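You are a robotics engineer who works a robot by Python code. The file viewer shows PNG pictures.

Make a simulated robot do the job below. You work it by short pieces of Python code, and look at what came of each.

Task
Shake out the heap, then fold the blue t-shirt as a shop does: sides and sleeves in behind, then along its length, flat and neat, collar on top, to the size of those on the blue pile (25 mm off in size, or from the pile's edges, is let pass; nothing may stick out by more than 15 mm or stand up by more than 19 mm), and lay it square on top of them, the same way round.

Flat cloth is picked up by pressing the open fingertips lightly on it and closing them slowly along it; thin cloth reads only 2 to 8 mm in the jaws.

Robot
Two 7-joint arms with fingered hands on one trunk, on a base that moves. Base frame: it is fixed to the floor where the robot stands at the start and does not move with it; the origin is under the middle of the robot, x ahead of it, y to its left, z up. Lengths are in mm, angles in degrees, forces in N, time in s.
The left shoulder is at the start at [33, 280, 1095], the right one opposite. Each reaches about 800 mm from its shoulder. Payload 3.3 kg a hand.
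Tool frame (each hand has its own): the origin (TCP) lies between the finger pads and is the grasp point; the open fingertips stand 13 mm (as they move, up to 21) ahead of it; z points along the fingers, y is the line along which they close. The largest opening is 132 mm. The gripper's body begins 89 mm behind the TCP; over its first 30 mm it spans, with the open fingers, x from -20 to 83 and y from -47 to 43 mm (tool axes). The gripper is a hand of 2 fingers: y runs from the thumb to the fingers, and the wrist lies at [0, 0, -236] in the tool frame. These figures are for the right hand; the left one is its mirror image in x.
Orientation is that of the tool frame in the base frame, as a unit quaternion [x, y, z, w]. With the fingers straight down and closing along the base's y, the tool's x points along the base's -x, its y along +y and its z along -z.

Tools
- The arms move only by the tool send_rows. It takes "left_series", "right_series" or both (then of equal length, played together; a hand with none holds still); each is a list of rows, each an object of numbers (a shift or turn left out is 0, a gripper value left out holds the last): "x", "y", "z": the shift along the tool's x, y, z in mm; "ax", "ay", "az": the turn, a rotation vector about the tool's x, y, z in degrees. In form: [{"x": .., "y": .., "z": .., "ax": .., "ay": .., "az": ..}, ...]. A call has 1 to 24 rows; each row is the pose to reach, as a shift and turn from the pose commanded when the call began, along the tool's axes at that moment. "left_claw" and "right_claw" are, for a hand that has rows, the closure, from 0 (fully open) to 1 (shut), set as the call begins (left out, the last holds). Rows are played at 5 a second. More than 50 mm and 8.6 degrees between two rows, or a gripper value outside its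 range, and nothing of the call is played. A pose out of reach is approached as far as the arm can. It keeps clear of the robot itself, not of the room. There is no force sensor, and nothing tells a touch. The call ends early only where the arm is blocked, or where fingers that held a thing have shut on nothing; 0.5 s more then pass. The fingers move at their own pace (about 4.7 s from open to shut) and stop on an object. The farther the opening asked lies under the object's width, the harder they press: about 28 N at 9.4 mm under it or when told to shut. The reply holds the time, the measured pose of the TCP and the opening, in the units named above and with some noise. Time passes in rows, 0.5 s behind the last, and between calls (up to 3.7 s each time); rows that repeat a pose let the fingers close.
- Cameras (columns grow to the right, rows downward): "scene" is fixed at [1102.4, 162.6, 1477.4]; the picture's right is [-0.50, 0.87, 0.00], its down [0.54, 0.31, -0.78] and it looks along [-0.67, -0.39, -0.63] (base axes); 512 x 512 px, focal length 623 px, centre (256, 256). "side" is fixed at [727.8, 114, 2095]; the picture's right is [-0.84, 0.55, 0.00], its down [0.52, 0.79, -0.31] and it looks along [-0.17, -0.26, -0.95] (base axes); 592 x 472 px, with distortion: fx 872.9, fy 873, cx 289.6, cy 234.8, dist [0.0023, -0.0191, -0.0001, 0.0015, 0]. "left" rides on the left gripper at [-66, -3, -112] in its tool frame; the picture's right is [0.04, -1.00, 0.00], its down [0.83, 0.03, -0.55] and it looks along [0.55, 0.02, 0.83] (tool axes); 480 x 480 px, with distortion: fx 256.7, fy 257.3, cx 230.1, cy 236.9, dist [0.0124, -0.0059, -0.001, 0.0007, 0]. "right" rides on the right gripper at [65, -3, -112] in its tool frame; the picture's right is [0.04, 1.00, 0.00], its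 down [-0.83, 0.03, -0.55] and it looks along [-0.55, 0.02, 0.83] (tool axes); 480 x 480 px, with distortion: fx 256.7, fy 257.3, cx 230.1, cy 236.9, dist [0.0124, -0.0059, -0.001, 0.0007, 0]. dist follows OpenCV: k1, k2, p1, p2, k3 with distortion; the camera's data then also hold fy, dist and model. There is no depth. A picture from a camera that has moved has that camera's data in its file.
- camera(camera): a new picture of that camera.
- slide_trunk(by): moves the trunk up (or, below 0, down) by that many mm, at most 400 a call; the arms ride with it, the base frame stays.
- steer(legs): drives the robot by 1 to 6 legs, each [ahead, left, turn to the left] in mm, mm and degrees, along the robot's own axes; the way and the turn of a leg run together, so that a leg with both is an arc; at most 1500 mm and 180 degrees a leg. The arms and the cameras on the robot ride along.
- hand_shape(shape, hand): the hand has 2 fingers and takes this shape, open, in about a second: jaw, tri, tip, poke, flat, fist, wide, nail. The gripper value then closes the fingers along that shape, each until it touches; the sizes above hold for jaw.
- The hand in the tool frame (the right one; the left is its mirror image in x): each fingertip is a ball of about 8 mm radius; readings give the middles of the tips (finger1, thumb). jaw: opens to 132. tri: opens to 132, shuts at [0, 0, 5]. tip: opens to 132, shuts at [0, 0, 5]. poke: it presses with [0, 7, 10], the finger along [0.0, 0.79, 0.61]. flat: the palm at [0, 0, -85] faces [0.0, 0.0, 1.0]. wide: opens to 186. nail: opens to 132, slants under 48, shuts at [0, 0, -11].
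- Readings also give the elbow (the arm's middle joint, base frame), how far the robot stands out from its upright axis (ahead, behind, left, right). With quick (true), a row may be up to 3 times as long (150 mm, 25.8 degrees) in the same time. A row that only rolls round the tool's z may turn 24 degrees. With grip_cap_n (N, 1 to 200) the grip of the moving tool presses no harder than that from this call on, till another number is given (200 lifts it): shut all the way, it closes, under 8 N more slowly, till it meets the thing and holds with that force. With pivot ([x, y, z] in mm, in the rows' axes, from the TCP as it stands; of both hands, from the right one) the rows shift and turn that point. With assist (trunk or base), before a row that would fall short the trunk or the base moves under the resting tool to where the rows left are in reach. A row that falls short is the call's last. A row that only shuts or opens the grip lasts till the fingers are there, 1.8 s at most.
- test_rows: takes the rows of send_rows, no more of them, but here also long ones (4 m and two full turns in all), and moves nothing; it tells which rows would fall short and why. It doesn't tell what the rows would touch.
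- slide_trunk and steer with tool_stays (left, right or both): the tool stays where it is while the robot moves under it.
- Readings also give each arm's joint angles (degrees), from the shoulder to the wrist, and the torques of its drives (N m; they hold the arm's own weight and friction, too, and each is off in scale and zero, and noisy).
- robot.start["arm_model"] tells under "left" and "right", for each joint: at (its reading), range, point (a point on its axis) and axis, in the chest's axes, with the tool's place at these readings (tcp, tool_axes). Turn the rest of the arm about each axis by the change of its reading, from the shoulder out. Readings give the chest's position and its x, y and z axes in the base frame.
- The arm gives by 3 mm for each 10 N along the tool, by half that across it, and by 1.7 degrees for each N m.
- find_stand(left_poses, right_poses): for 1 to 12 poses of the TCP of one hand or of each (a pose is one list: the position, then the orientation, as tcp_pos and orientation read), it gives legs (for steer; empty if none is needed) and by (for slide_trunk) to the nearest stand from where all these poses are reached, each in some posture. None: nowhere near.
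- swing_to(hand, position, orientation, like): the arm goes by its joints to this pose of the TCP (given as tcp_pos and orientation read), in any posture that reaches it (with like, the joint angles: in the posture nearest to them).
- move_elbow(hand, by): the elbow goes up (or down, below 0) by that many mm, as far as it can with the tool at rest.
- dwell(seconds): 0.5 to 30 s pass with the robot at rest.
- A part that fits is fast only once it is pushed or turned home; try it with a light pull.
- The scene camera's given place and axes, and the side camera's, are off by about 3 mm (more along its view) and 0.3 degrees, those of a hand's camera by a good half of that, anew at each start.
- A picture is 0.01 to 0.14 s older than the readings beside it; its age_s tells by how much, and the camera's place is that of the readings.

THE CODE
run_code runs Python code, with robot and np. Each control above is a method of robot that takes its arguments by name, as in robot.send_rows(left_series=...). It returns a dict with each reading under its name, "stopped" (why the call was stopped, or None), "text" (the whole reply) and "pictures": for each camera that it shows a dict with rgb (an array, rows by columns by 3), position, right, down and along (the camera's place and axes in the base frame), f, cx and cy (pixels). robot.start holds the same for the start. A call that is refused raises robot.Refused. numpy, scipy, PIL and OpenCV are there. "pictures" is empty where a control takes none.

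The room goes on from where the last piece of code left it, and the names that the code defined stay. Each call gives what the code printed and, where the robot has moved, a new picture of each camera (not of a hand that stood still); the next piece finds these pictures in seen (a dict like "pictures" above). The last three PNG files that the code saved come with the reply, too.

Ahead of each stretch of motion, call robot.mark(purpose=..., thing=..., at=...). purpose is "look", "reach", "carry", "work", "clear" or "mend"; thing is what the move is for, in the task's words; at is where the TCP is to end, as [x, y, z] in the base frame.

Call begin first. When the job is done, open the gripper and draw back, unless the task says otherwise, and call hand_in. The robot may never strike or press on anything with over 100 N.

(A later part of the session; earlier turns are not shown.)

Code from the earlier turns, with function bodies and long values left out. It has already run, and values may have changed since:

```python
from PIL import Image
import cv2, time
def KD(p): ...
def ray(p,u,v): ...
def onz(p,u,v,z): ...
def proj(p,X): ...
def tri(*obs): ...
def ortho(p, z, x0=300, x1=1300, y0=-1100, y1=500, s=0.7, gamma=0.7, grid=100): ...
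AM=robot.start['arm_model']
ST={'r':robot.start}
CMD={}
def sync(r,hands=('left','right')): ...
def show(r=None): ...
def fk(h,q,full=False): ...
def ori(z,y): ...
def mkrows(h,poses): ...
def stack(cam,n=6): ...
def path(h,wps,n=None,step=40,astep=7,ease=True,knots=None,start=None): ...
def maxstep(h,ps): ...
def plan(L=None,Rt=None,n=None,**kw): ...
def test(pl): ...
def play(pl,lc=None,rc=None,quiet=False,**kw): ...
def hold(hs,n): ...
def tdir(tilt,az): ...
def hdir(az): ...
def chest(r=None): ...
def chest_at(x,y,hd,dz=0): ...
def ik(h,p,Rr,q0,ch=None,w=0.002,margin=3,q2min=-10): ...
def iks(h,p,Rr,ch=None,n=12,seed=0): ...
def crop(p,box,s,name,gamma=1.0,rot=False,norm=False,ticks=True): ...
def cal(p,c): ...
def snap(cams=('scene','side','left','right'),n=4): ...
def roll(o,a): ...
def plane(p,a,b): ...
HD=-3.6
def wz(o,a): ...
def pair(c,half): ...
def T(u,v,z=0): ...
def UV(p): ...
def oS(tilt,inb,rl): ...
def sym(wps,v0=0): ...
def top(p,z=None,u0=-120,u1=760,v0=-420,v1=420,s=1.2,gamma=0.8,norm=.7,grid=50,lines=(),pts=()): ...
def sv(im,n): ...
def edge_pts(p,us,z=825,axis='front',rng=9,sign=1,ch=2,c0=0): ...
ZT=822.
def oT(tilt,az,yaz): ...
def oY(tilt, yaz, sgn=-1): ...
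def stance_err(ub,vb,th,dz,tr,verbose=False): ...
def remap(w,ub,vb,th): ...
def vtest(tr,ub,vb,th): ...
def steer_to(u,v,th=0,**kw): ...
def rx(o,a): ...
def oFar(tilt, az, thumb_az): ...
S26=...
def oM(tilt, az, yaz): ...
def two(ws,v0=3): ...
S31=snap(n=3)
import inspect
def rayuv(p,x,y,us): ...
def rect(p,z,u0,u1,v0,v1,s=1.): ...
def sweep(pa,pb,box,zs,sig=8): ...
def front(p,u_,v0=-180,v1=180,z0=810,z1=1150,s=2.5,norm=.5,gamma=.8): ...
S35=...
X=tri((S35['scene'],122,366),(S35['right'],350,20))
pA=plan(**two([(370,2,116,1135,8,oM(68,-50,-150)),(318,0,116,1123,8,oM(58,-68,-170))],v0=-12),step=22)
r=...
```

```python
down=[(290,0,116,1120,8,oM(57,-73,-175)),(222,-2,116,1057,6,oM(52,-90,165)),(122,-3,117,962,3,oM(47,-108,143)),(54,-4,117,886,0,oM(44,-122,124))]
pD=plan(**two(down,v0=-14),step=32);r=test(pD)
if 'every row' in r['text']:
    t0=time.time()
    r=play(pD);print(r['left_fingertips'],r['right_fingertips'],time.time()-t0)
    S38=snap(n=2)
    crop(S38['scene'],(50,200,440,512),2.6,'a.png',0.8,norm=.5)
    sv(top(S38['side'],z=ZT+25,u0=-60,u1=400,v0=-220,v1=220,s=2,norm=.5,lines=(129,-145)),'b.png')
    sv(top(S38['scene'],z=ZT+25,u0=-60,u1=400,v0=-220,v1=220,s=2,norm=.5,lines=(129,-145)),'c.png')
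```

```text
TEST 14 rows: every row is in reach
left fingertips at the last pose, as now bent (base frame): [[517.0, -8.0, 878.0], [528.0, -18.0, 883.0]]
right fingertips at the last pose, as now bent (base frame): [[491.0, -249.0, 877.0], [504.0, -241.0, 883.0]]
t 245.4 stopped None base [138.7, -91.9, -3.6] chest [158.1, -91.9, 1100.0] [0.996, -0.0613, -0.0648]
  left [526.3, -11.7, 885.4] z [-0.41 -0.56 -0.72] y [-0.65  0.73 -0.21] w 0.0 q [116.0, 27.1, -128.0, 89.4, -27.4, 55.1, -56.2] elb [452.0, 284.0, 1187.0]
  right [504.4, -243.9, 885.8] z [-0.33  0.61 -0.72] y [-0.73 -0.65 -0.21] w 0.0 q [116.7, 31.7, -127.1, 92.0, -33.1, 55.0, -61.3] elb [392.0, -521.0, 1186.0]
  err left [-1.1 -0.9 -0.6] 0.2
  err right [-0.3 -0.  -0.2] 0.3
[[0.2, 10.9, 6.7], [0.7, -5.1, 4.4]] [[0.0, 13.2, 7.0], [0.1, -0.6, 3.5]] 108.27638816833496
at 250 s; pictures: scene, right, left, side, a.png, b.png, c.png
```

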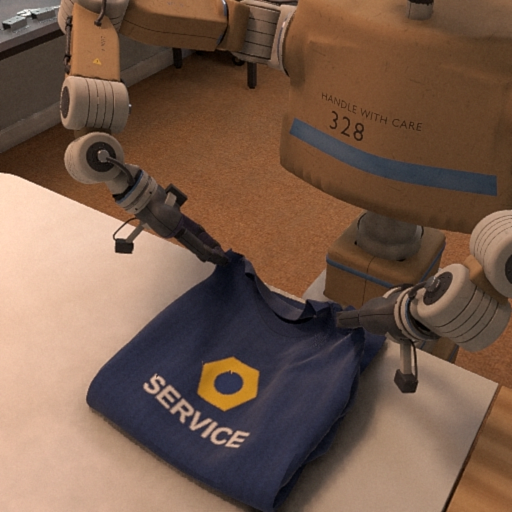

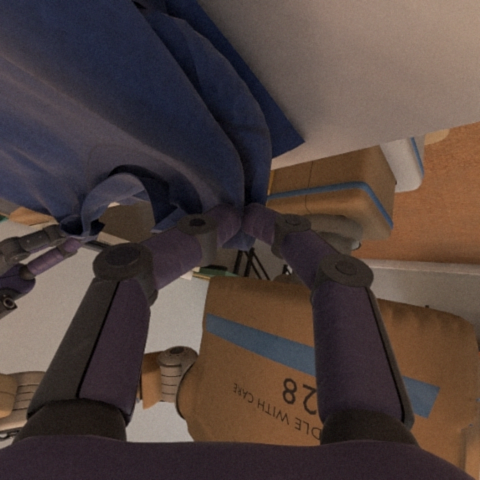

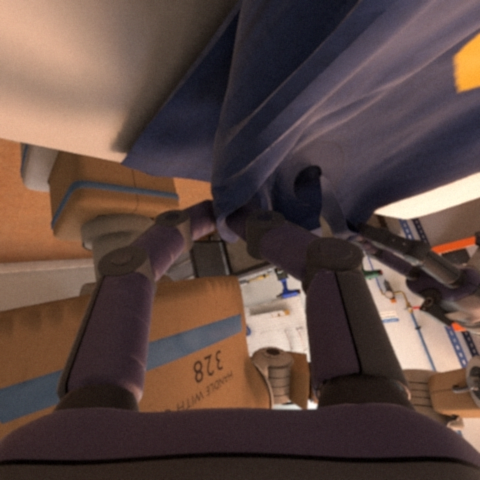

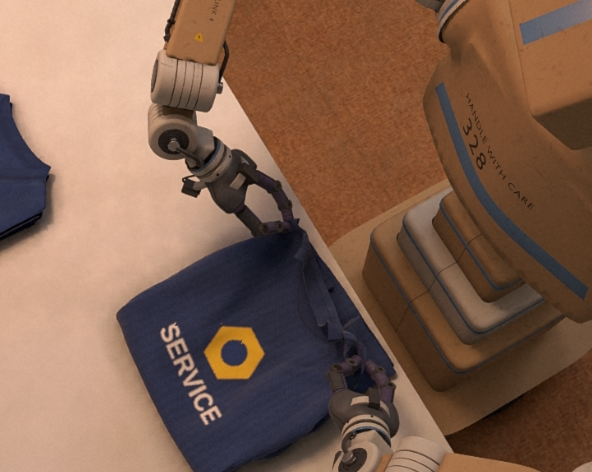

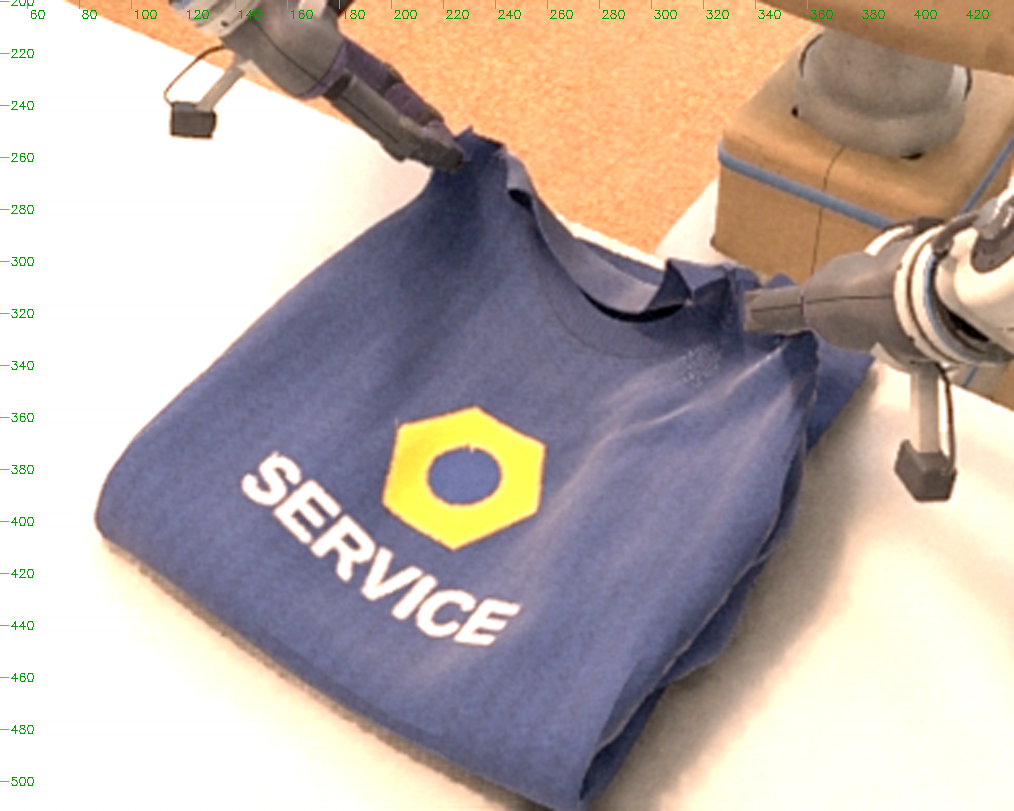

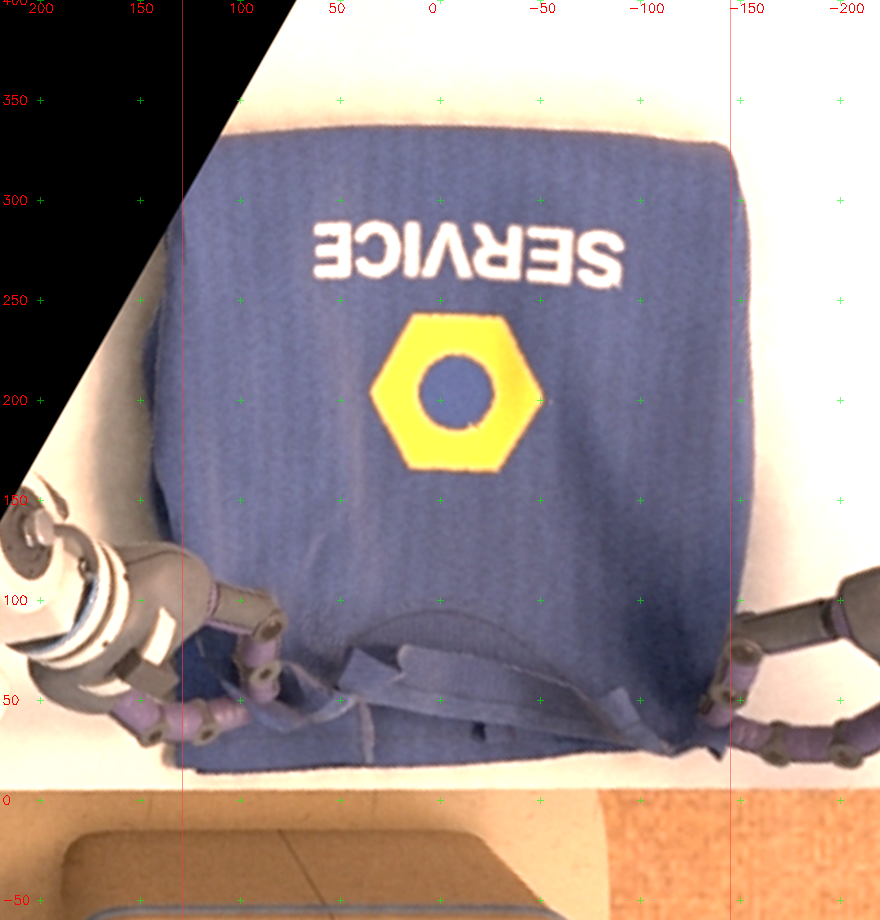

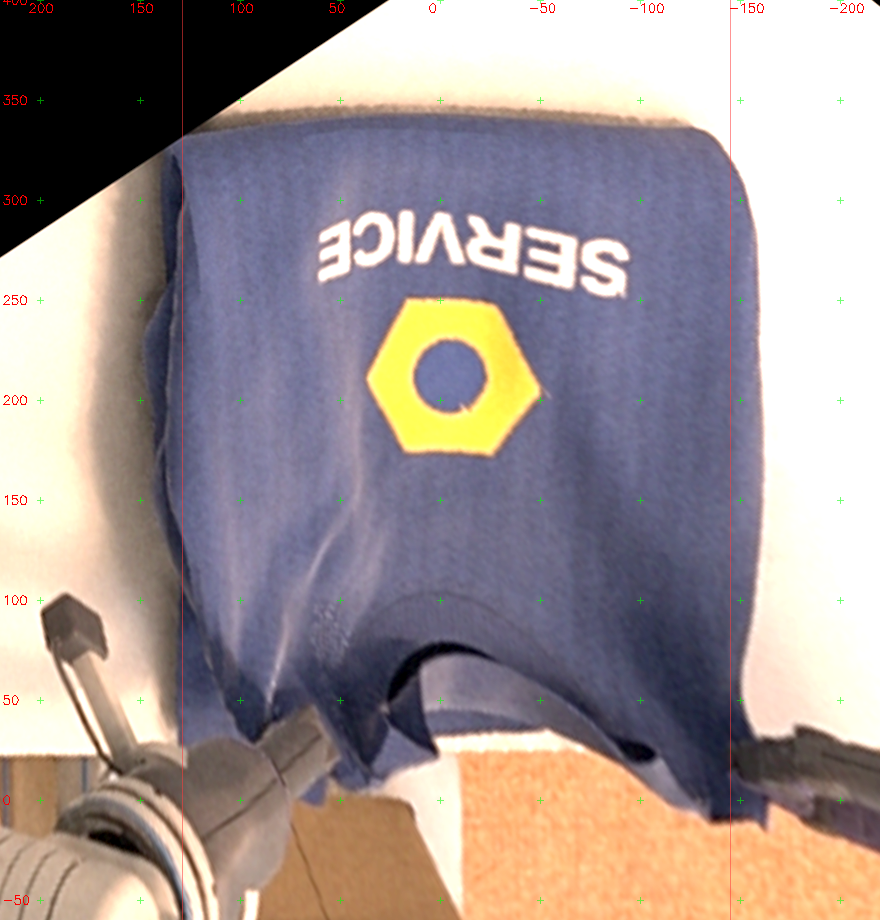

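```python
P2=snap(n=6)
zs=np.arange(822,890,1.);box=(0,350,-180,170)
C=sweep(P2['scene'],P2['side'],box,zs)
for u_ in (275,240,205,170,130,95):
    print(u_,[(v_,int(zs[C[:,350-u_,170-v_].argmax()]-822),round(float(C[:,350-u_,170-v_].max()),2)) for v_ in (55,25,-10,-45,-80)])
crop(P2['scene'],(230,280,420,512),4.2,'a.png',0.8,norm=.45)
crop(P2['side'],(170,320,420,472),4.2,'b.png',0.8,norm=.45)
im=np.hstack([P2['left']['rgb'][:260,100:400][::-1,::-1]/.55,P2['right']['rgb'][:260,50:350][::-1,::-1]/.42]).astype(np.float32)/255
Image.fromarray((255*cv2.resize(im.clip(0,1)**.7,None,fx=2.6,fy=2.6,interpolation=cv2.INTER_CUBIC).clip(0,1)).astype(np.uint8)).save('c.png')
```

```text
275 [(55, 26, 0.7), (25, 15, 0.92), (-10, 14, 0.98), (-45, 25, 0.78), (-80, 33, 0.97)]
240 [(55, 25, 0.68), (25, 14, 0.98), (-10, 12, 0.99), (-45, 24, 0.9), (-80, 32, 0.97)]
205 [(55, 21, 0.53), (25, 15, 0.93), (-10, 12, 0.97), (-45, 19, 0.95), (-80, 31, 0.85)]
170 [(55, 32, 0.72), (25, 11, 0.89), (-10, 11, 0.98), (-45, 15, 0.95), (-80, 33, 0.74)]
130 [(55, 33, 0.85), (25, 16, 0.55), (-10, 13, 0.61), (-45, 16, 0.79), (-80, 24, 0.69)]
95 [(55, 29, 0.49), (25, 17, 0.32), (-10, 51, 0.55), (-45, 16, 0.71), (-80, 23, 0.63)]
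at 250 s; pictures: a.png, b.png, c.png
```

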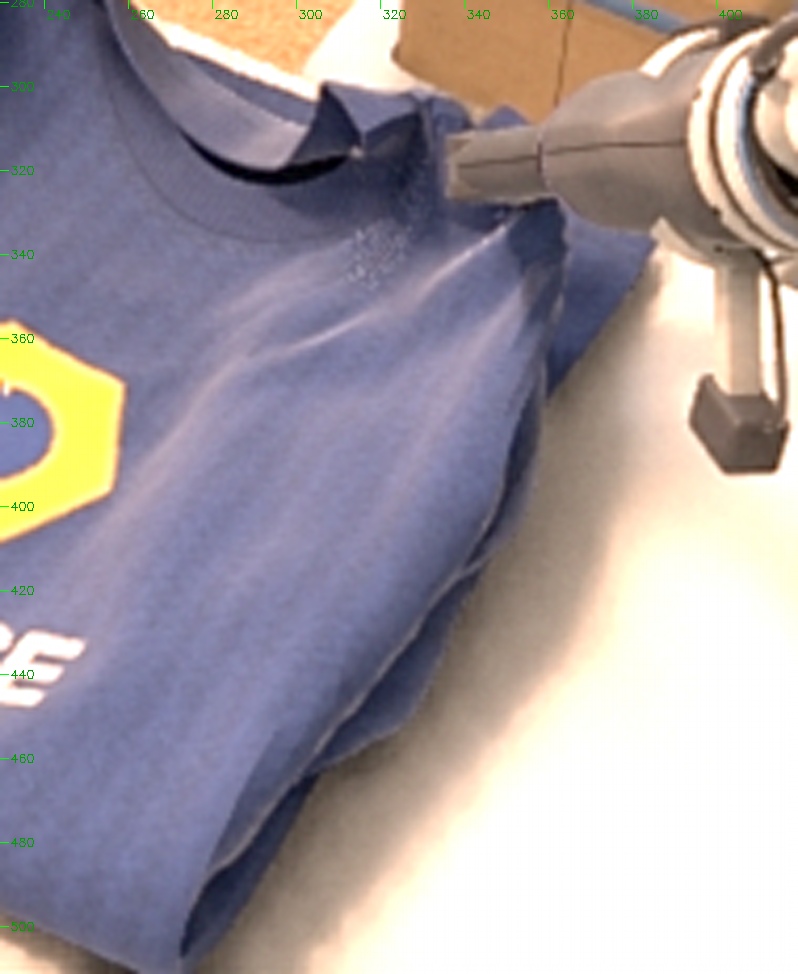

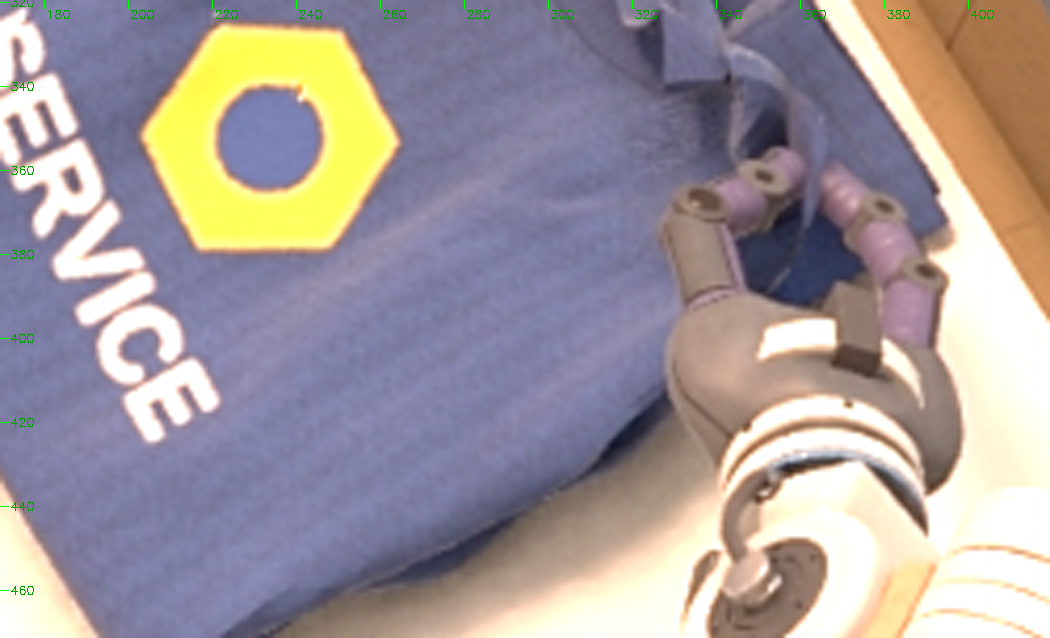

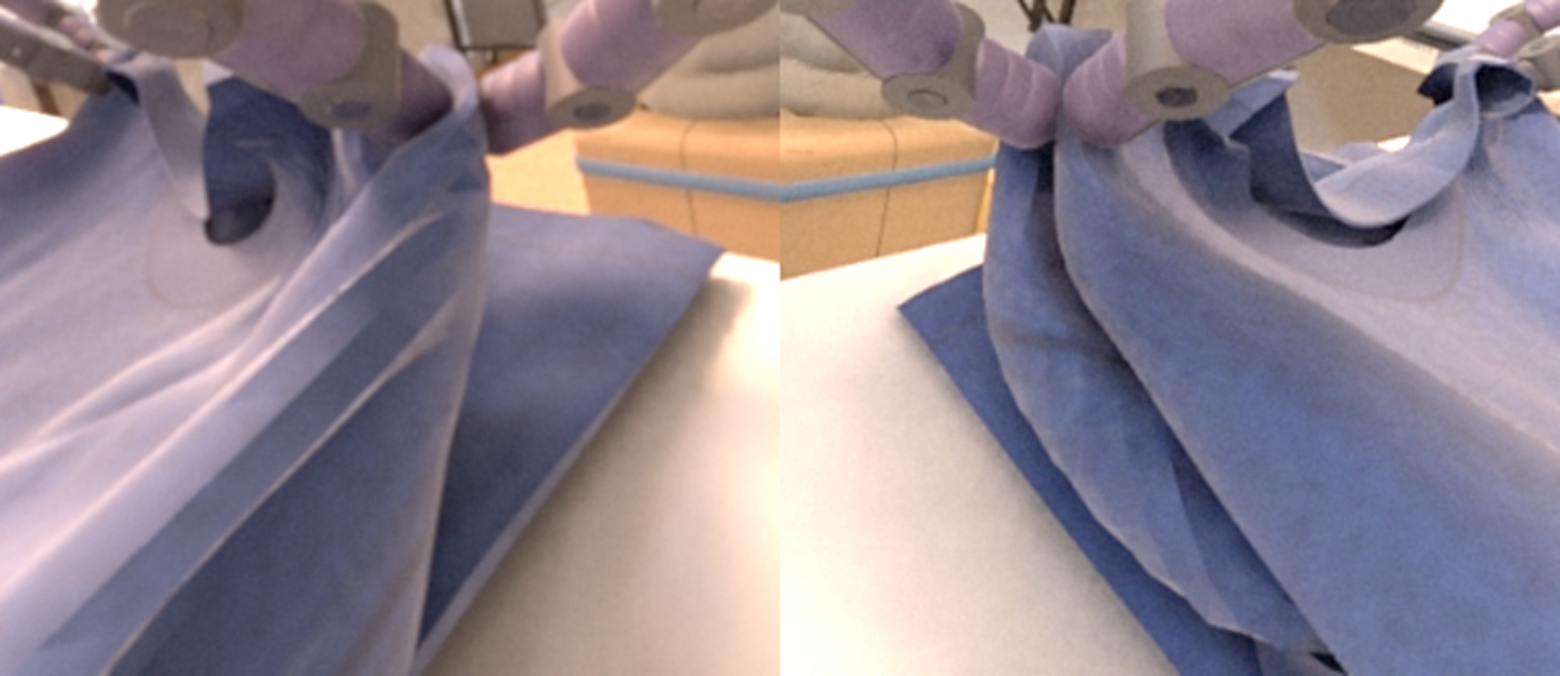

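```python
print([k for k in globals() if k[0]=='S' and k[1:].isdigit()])
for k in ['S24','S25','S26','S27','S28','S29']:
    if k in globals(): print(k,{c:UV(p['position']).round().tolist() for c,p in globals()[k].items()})
ims=[]
for k in ['S26','S27','S28']:
    S_=globals()[k]
    ims.append(np.hstack([cv2.resize((255*np.clip(S_[c]['rgb']/255/.55,0,1)**.8).astype(np.uint8),(480,480)) if c in S_ else np.zeros((480,480,3),np.uint8) for c in ('side','left','right')]))
Image.fromarray(np.vstack(ims)).save('a.png')
sc,sd=P2['scene'],P2['side']
for nm,a,b in [('sleeve tip',(325,453),(275,458)),('edge cross',(340,417),(318,421))]:
    X=tri((sc,*a),(sd,*b));print(nm,X[1],UV(X[0]).round())
```

```text
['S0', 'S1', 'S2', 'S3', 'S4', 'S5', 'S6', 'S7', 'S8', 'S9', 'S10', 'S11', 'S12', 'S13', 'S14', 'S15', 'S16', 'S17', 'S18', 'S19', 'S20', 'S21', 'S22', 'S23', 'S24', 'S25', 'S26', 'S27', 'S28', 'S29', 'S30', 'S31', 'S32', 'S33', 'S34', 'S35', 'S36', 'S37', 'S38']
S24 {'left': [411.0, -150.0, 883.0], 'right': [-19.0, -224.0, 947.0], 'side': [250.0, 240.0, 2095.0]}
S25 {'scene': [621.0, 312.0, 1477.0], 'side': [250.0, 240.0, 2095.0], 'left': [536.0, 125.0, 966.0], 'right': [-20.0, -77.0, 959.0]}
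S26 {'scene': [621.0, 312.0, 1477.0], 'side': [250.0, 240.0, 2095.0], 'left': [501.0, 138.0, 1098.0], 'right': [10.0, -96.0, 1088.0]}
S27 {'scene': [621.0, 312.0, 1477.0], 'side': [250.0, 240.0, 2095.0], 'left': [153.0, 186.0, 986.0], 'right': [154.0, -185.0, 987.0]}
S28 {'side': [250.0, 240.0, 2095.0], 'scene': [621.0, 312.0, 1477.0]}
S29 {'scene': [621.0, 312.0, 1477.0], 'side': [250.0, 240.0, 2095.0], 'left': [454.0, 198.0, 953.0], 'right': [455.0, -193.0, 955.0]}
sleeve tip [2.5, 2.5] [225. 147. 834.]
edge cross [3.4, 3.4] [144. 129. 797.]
at 250 s; pictures: a.png
```

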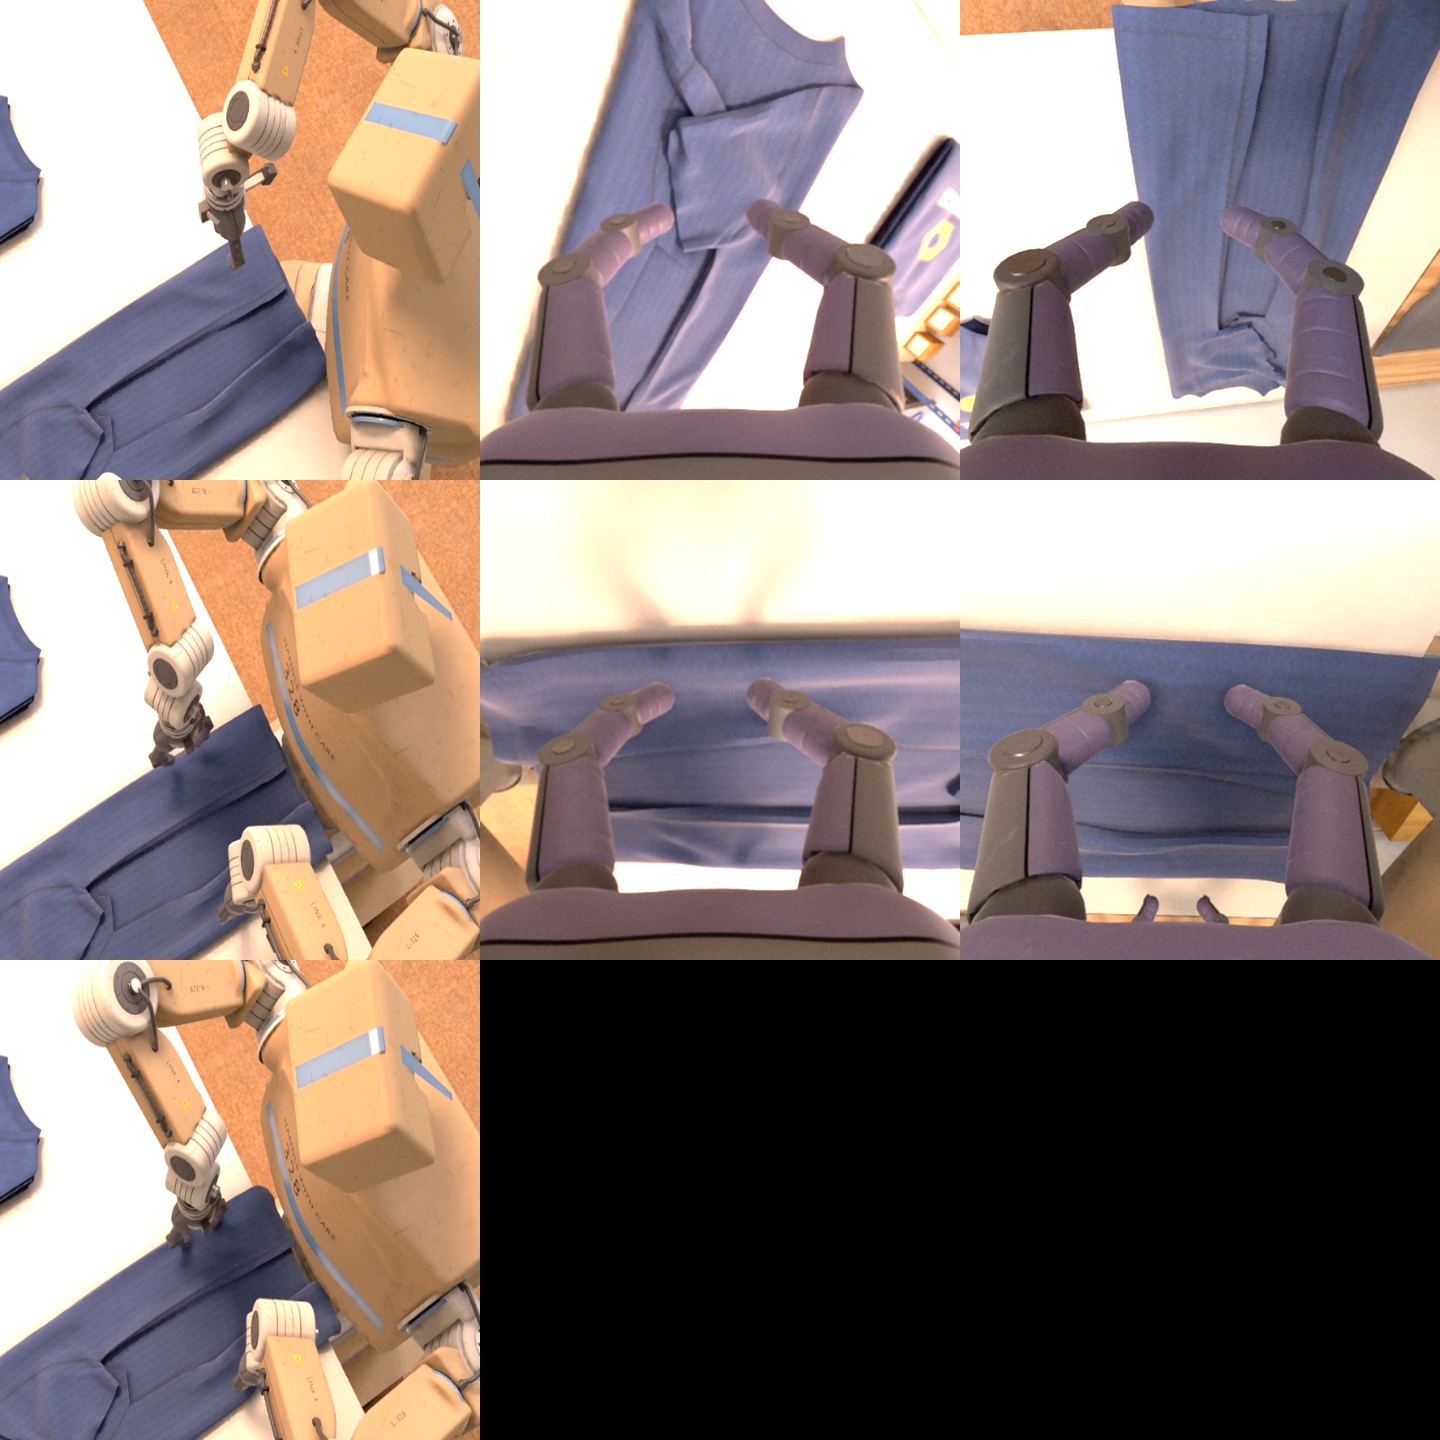

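```python
sv(top(S26['left'],z=ZT+14,u0=230,u1=700,v0=-190,v1=190,s=2.2,norm=.6),'a.png')
sv(top(S26['side'],z=ZT+14,u0=-20,u1=520,v0=-190,v1=190,s=1.9,norm=.45),'b.png')
crop(P2['side'],(0,80,70,250),6,'c.png',0.8,norm=.4)
```

```text
at 250 s; pictures: a.png, b.png, c.png
```

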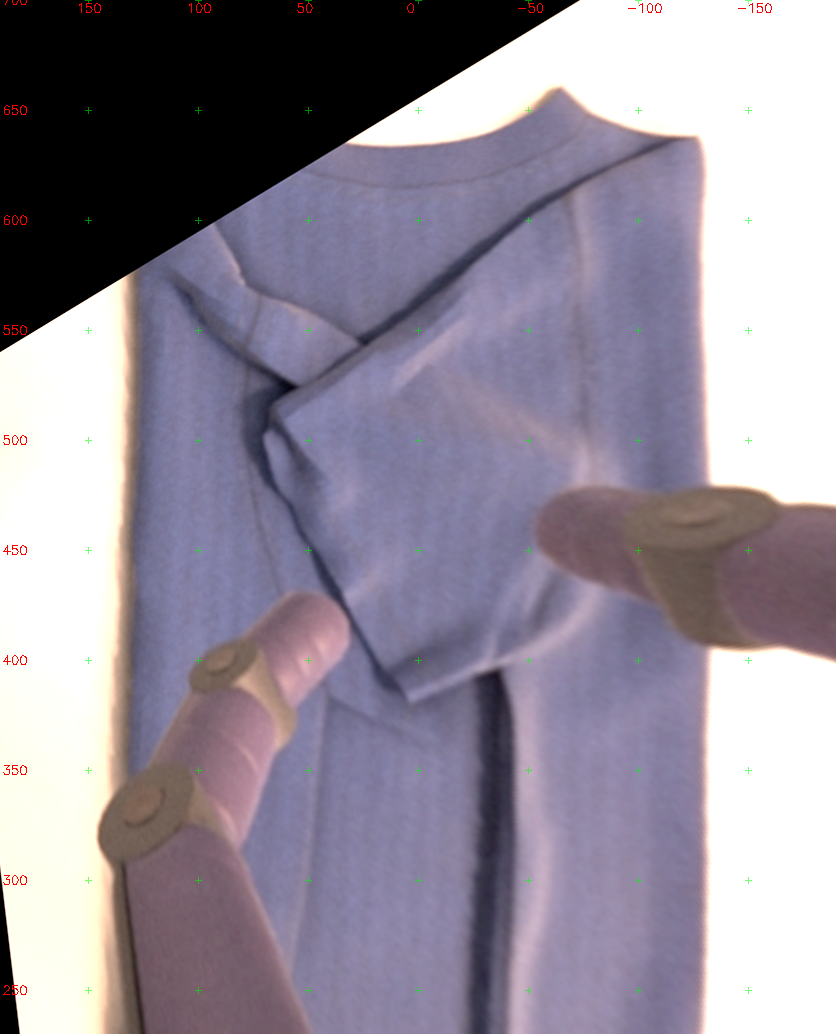

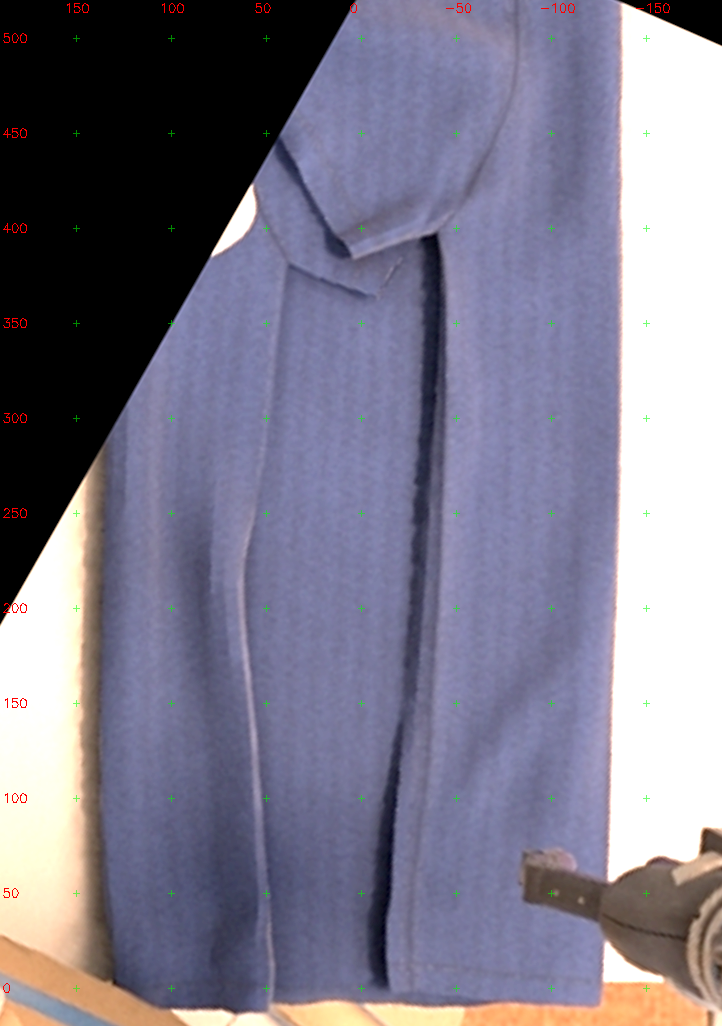

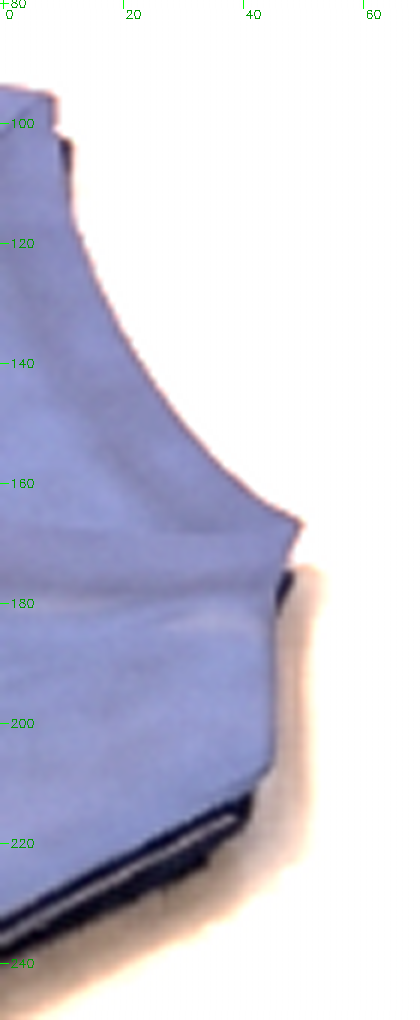

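```python
L_=[]
for k in ['S%d'%i for i in range(0,39)]:
    for c,p in globals()[k].items():
        if c in('left','right'):
            q=UV(p['position'])
            if q[0]<-60: L_.append((k,c,q.round().tolist(),np.round(p['along'],2).tolist()))
for l in L_: print(l)
for c,p in robot.start['pictures'].items(): print(c,UV(p['position']).round(),np.round(p['along'],2))
ims=[robot.start['pictures'][c]['rgb'] for c in ('left','right') if c in robot.start['pictures']]
if ims: Image.fromarray((255*(np.hstack(ims)/255.)**.7).astype(np.uint8)).resize((1440,720)).save('a.png')
```

```text
('S0', 'right', [-238.0, -107.0, 1198.0], [0.55, 0.02, -0.83])
('S0', 'left', [-61.0, 134.0, 1196.0], [-0.55, 0.02, -0.83])
scene [ 621.  312. 1477.] [-0.67 -0.39 -0.63]
right [-238. -107. 1198.] [ 0.55  0.02 -0.83]
left [ -61.  134. 1196.] [-0.55  0.02 -0.83]
side [ 250.  240. 2095.] [-0.17 -0.26 -0.95]
at 250 s; pictures: a.png
```

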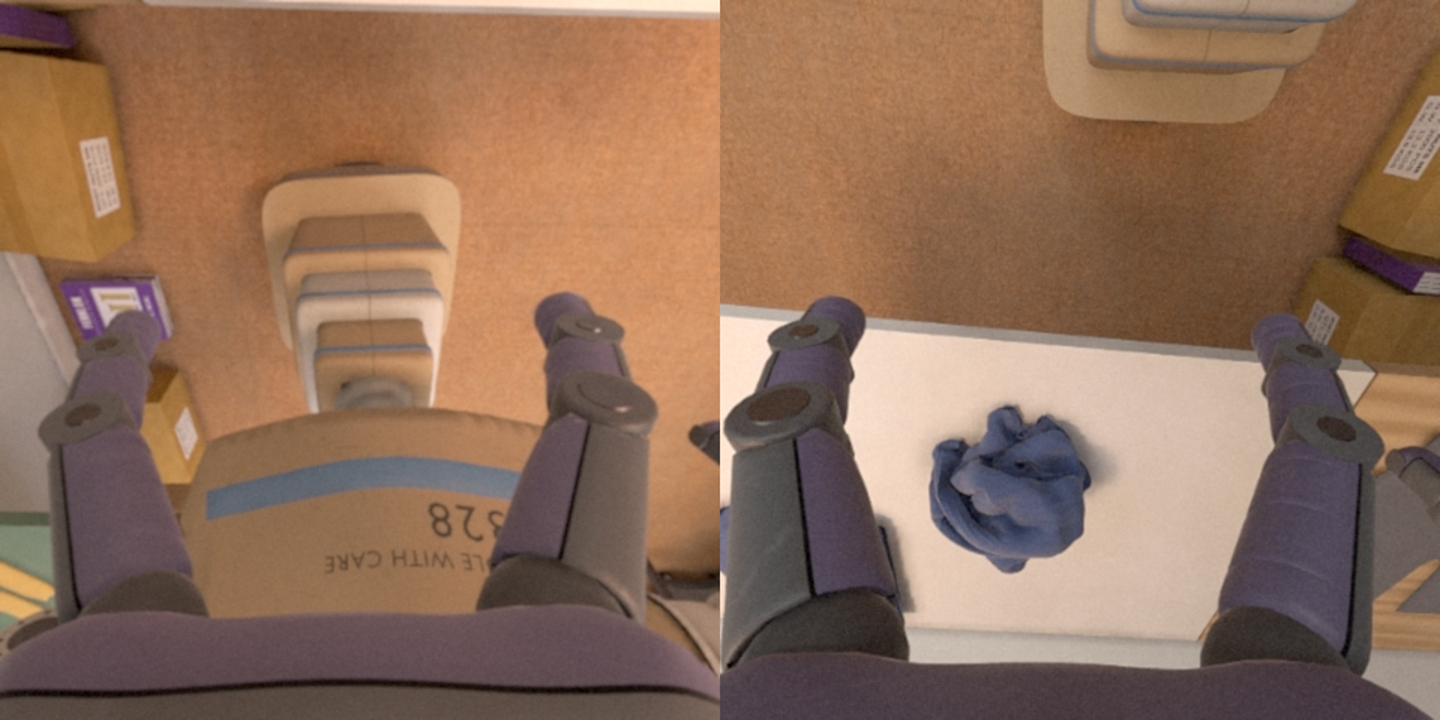

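```python
pD=plan(**two([(6,-2,118,868,0,oM(48,-124,120))],v0=-14),step=16);r=test(pD)
if 'every row' in r['text']:
    t0=time.time()
    robot.mark(purpose='work',thing="draw the folded t-shirt's collar end over the table's edge",at=T(8,104,868).round().tolist())
    r=play(pD);print(r['left_fingertips'],r['right_fingertips'],time.time()-t0)
    S39=snap(n=1)
    crop(S39['scene'],(70,200,440,512),2.6,'a.png',0.8,norm=.5)
    sv(top(S39['side'],z=ZT+20,u0=-90,u1=340,v0=-220,v1=220,s=2,norm=.5,lines=(129,-145)),'b.png')
    def both(S_,box=(0,260),nm='c.png',s=2.6):
        im=np.hstack([S_['left']['rgb'][box[0]:box[1],100:400][::-1,::-1]/.55,S_['right']['rgb'][box[0]:box[1],50:350][::-1,::-1]/.42]).astype(np.float32)/255
        Image.fromarray((255*cv2.resize(im.clip(0,1)**.7,None,fx=s,fy=s,interpolation=cv2.INTER_CUBIC).clip(0,1)).astype(np.uint8)).save(nm)
    both(S39)
```

```text
TEST 6 rows: every row is in reach
left fingertips at the last pose, as now bent (base frame): [[466.0, -3.0, 860.0], [477.0, -14.0, 865.0]]
right fingertips at the last pose, as now bent (base frame): [[446.0, -246.0, 860.0], [457.0, -239.0, 865.0]]
t 251.3 stopped None base [138.7, -91.9, -3.6] chest [157.8, -91.9, 1100.0] [0.996, -0.0613, -0.0646]
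  left [476.5, -6.6, 867.1] z [-0.46 -0.59 -0.67] y [-0.62  0.75 -0.23] w 0.0 q [113.4, 32.9, -127.4, 100.4, -25.6, 49.5, -57.7] elb [445.1, 311.0, 1171.0]
  right [458.5, -242.6, 867.9] z [-0.37  0.64 -0.67] y [-0.72 -0.66 -0.23] w 0.0 q [113.6, 37.7, -126.4, 101.6, -31.0, 50.5, -62.7] elb [380.0, -547.0, 1168.0]
  err left [-1.   0.1 -0.9] 0.3
  err right [-0.2 -0.6 -0.1] 0.1
[[0.2, 10.9, 6.7], [0.7, -5.1, 4.4]] [[0.0, 13.2, 7.0], [0.1, -0.6, 3.5]] 73.55958032608032
at 255 s; pictures: scene, right, left, side, a.png, b.png, c.png
```

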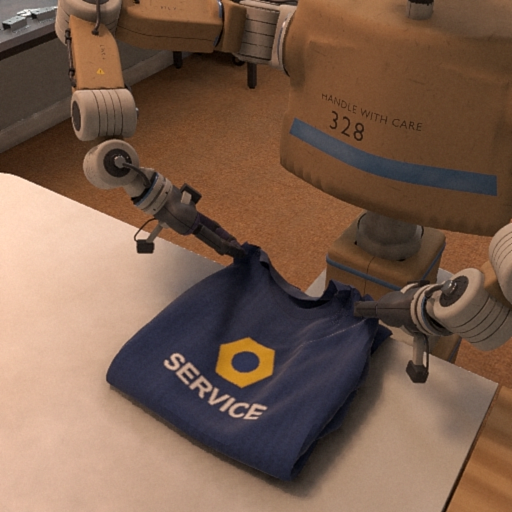

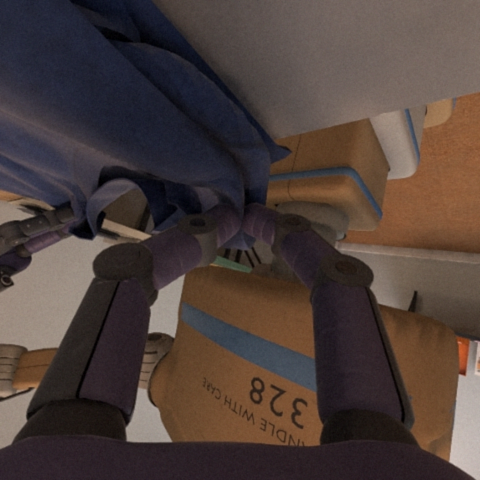

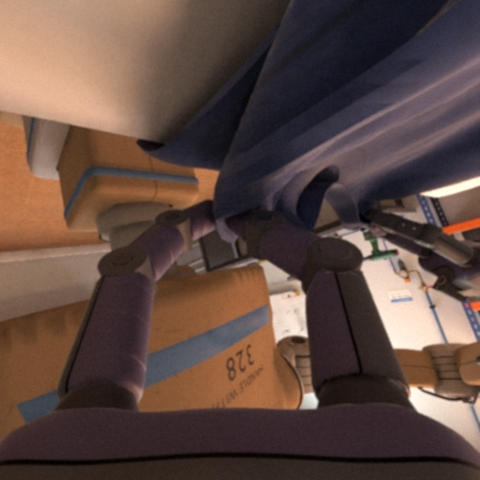

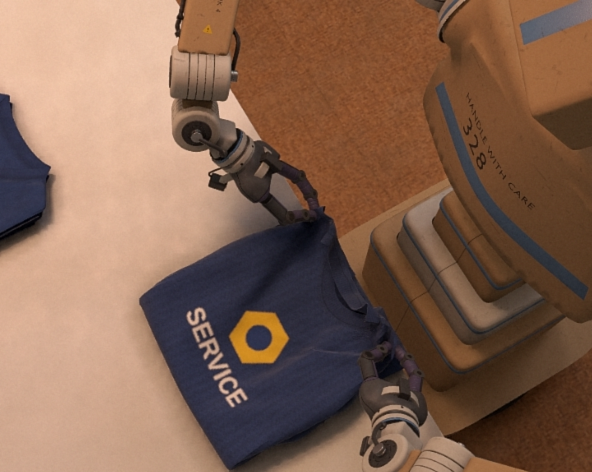

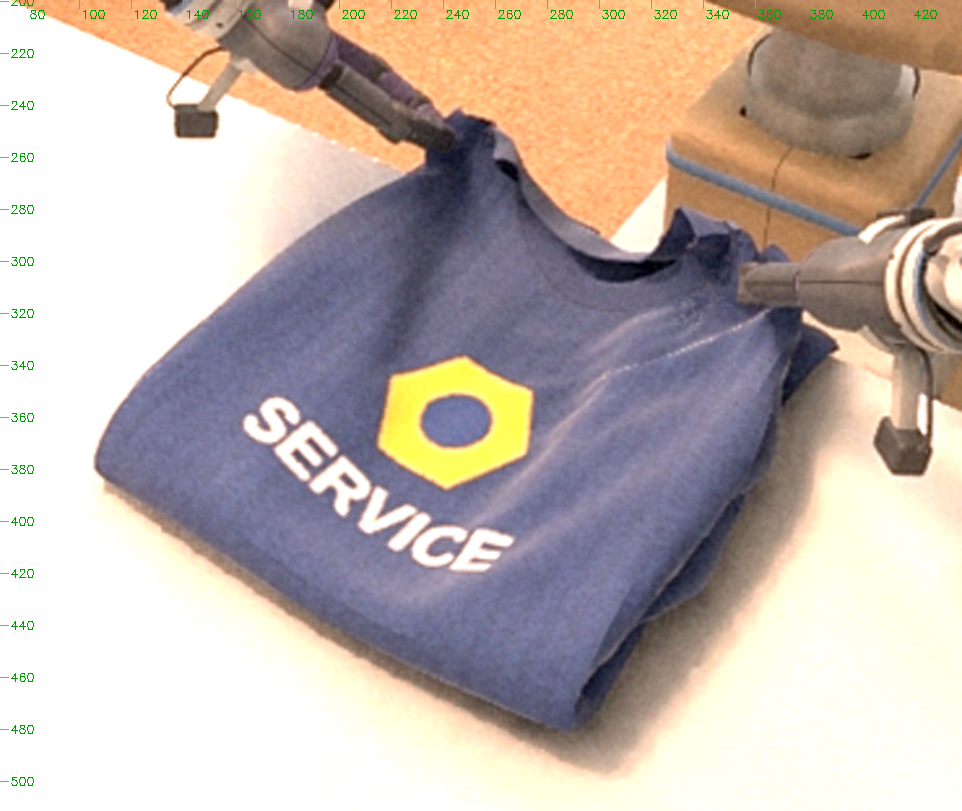

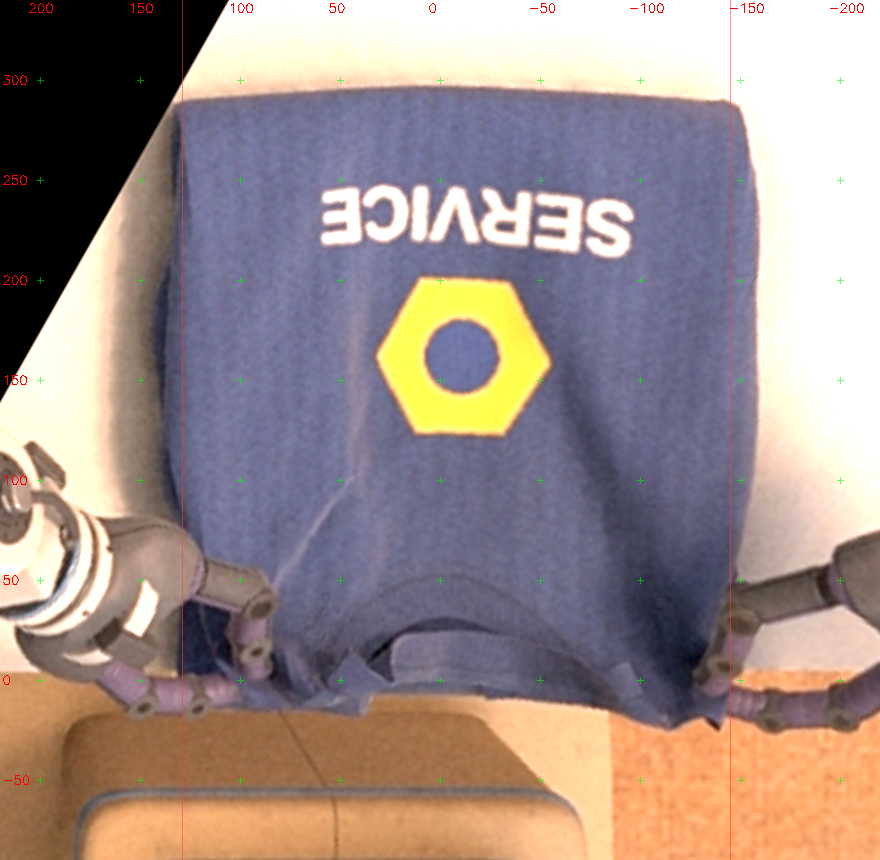

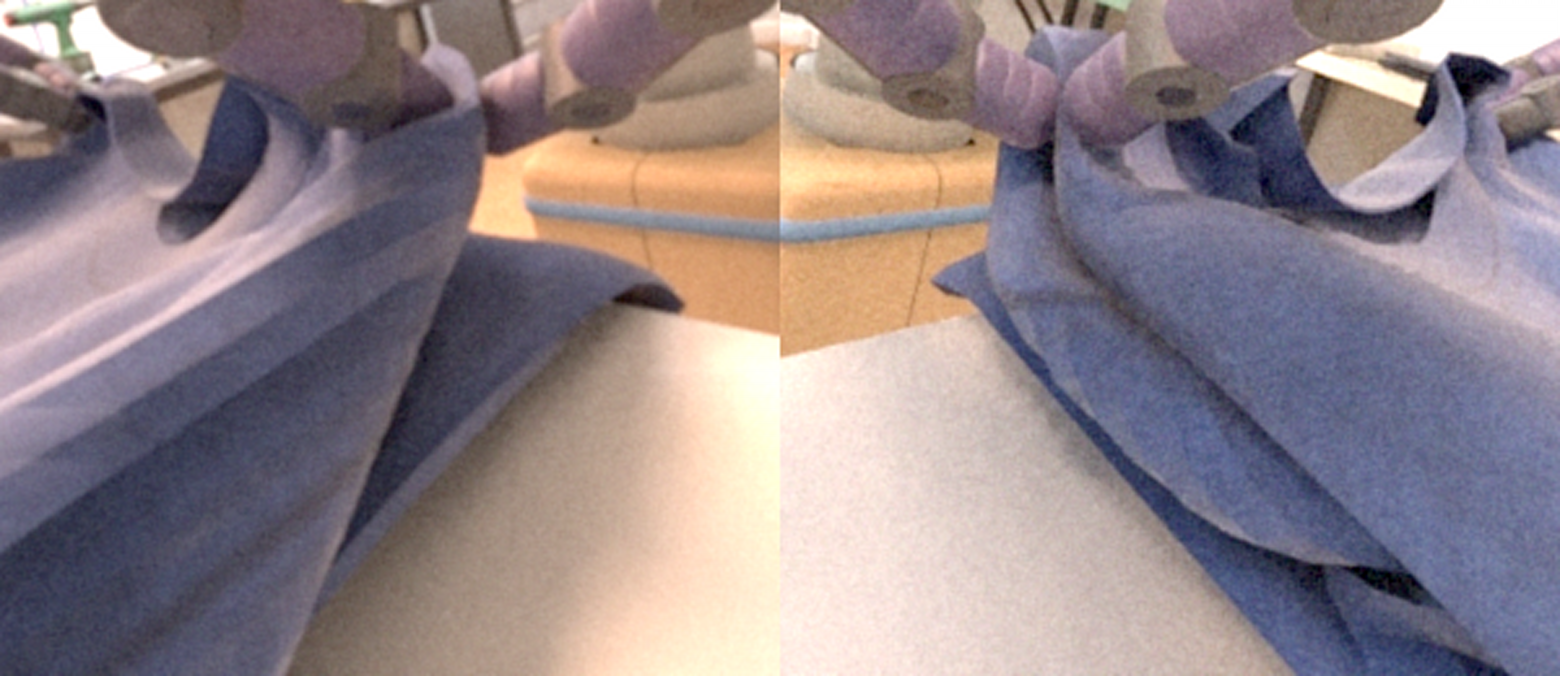

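```python
print(np.array(AM['left']['range']))
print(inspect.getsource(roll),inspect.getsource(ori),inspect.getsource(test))
def oR(tilt,az,rl):
    # left: z at (tilt,az); y level toward the robot/outboard, then rolled by rl so that y dips; right mirrored
    out=[]
    for s in (1,-1):
        z=tdir(tilt,HD+s*az);y0=hdir(HD+s*(az-90));dn=np.cross(z,y0);dn=dn if dn[2]<0 else -dn
        out.append(ori(z,np.cos(np.radians(rl))*y0+np.sin(np.radians(rl))*dn))
    return tuple(out)
print(CMD['left'][1].as_matrix().T.round(2));print(oR(48,-124,18)[0].as_matrix().T.round(2))
for tilt,az,rl in [(55,-115,45),(60,-110,55),(60,-120,60),(65,-120,70),(65,-130,60),(70,-110,60),(70,-100,50)]:
    o=oR(tilt,az,rl)
    res=[ik(h,T(-4,-14+s*119,864),oo,ST['r'][h+'_joint angles']) for h,s,oo in (('left',1,o[0]),('right',-1,o[1]))]
    print((tilt,az,rl),[(round(e,1),q.round().tolist()) for q,e in res])
```

```text
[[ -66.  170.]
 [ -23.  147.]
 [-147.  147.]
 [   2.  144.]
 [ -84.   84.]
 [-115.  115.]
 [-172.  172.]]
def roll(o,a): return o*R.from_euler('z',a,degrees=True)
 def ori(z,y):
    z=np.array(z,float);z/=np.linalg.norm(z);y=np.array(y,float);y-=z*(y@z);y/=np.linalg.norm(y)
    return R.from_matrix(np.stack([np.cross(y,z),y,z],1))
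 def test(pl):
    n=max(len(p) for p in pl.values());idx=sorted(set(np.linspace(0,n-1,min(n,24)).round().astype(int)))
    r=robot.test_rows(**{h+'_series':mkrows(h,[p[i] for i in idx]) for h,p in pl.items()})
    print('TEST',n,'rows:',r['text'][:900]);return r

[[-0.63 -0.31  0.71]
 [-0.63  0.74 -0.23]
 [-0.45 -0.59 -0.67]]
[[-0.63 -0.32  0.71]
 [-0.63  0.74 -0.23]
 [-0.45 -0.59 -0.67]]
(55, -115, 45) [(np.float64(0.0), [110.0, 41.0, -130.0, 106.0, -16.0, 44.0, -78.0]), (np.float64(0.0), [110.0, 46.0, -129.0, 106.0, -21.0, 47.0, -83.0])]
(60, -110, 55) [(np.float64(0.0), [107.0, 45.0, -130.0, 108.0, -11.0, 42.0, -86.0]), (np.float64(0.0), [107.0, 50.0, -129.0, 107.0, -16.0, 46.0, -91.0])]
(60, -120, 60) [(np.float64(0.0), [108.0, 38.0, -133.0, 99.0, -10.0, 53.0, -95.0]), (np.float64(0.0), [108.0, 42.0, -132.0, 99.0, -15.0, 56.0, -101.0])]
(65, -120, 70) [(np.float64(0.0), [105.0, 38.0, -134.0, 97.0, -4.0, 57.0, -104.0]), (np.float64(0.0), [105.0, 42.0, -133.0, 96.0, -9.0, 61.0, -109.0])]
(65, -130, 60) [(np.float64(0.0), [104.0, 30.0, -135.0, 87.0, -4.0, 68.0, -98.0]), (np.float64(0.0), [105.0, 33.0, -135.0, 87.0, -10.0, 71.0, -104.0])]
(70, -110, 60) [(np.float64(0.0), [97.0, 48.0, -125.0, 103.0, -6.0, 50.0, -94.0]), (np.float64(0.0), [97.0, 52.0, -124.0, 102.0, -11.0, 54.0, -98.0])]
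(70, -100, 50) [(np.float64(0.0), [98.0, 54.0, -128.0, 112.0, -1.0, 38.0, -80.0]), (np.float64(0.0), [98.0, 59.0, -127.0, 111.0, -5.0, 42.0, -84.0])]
at 255 s; pictures: none, as the robot has not moved
```

```python
pD=plan(**two([(-3,-2,120,864,0,oR(60,-122,65))],v0=-14),step=16);r=test(pD)
if 'every row' in r['text']:
    t0=time.time()
    r=play(pD);print(r['left_fingertips'],r['right_fingertips'],time.time()-t0)
    S40=snap(n=1)
    crop(S40['scene'],(70,200,440,512),2.6,'a.png',0.8,norm=.5)
    sv(top(S40['side'],z=ZT+20,u0=-90,u1=340,v0=-220,v1=220,s=2,norm=.5,lines=(129,-145)),'b.png')
```

```text
TEST 9 rows: every row is in reach
left fingertips at the last pose, as now bent (base frame): [[463.0, -3.0, 851.0], [465.0, -11.0, 865.0]]
right fingertips at the last pose, as now bent (base frame): [[444.0, -246.0, 850.0], [447.0, -240.0, 862.0]]
t 259.4 stopped None base [138.7, -91.9, -3.6] chest [157.8, -91.8, 1099.3] [0.996, -0.0613, -0.0649]
  left [467.8, -4.2, 863.4] z [-0.5  -0.71 -0.5 ] y [-0.08  0.61 -0.78] w 0.0 q [105.4, 38.4, -126.4, 97.9, -18.5, 55.0, -105.3] elb [440.0, 335.0, 1133.0]
  right [448.6, -243.9, 863.5] z [-0.41  0.76 -0.5 ] y [-0.16 -0.6  -0.79] w 0.0 q [106.8, 42.0, -128.0, 98.6, -21.4, 57.4, -109.4] elb [373.0, -564.0, 1135.0]
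  err left [-0.9 -0.1 -0.6] 0.2
  err right [-1.  -0.5 -0.5] 0.1
[[0.2, 10.9, 6.7], [0.7, -5.1, 4.4]] [[0.0, 13.2, 7.0], [0.1, -0.6, 3.5]] 116.27754616737366
at 260 s; pictures: scene, right, left, side, a.png, b.png
```

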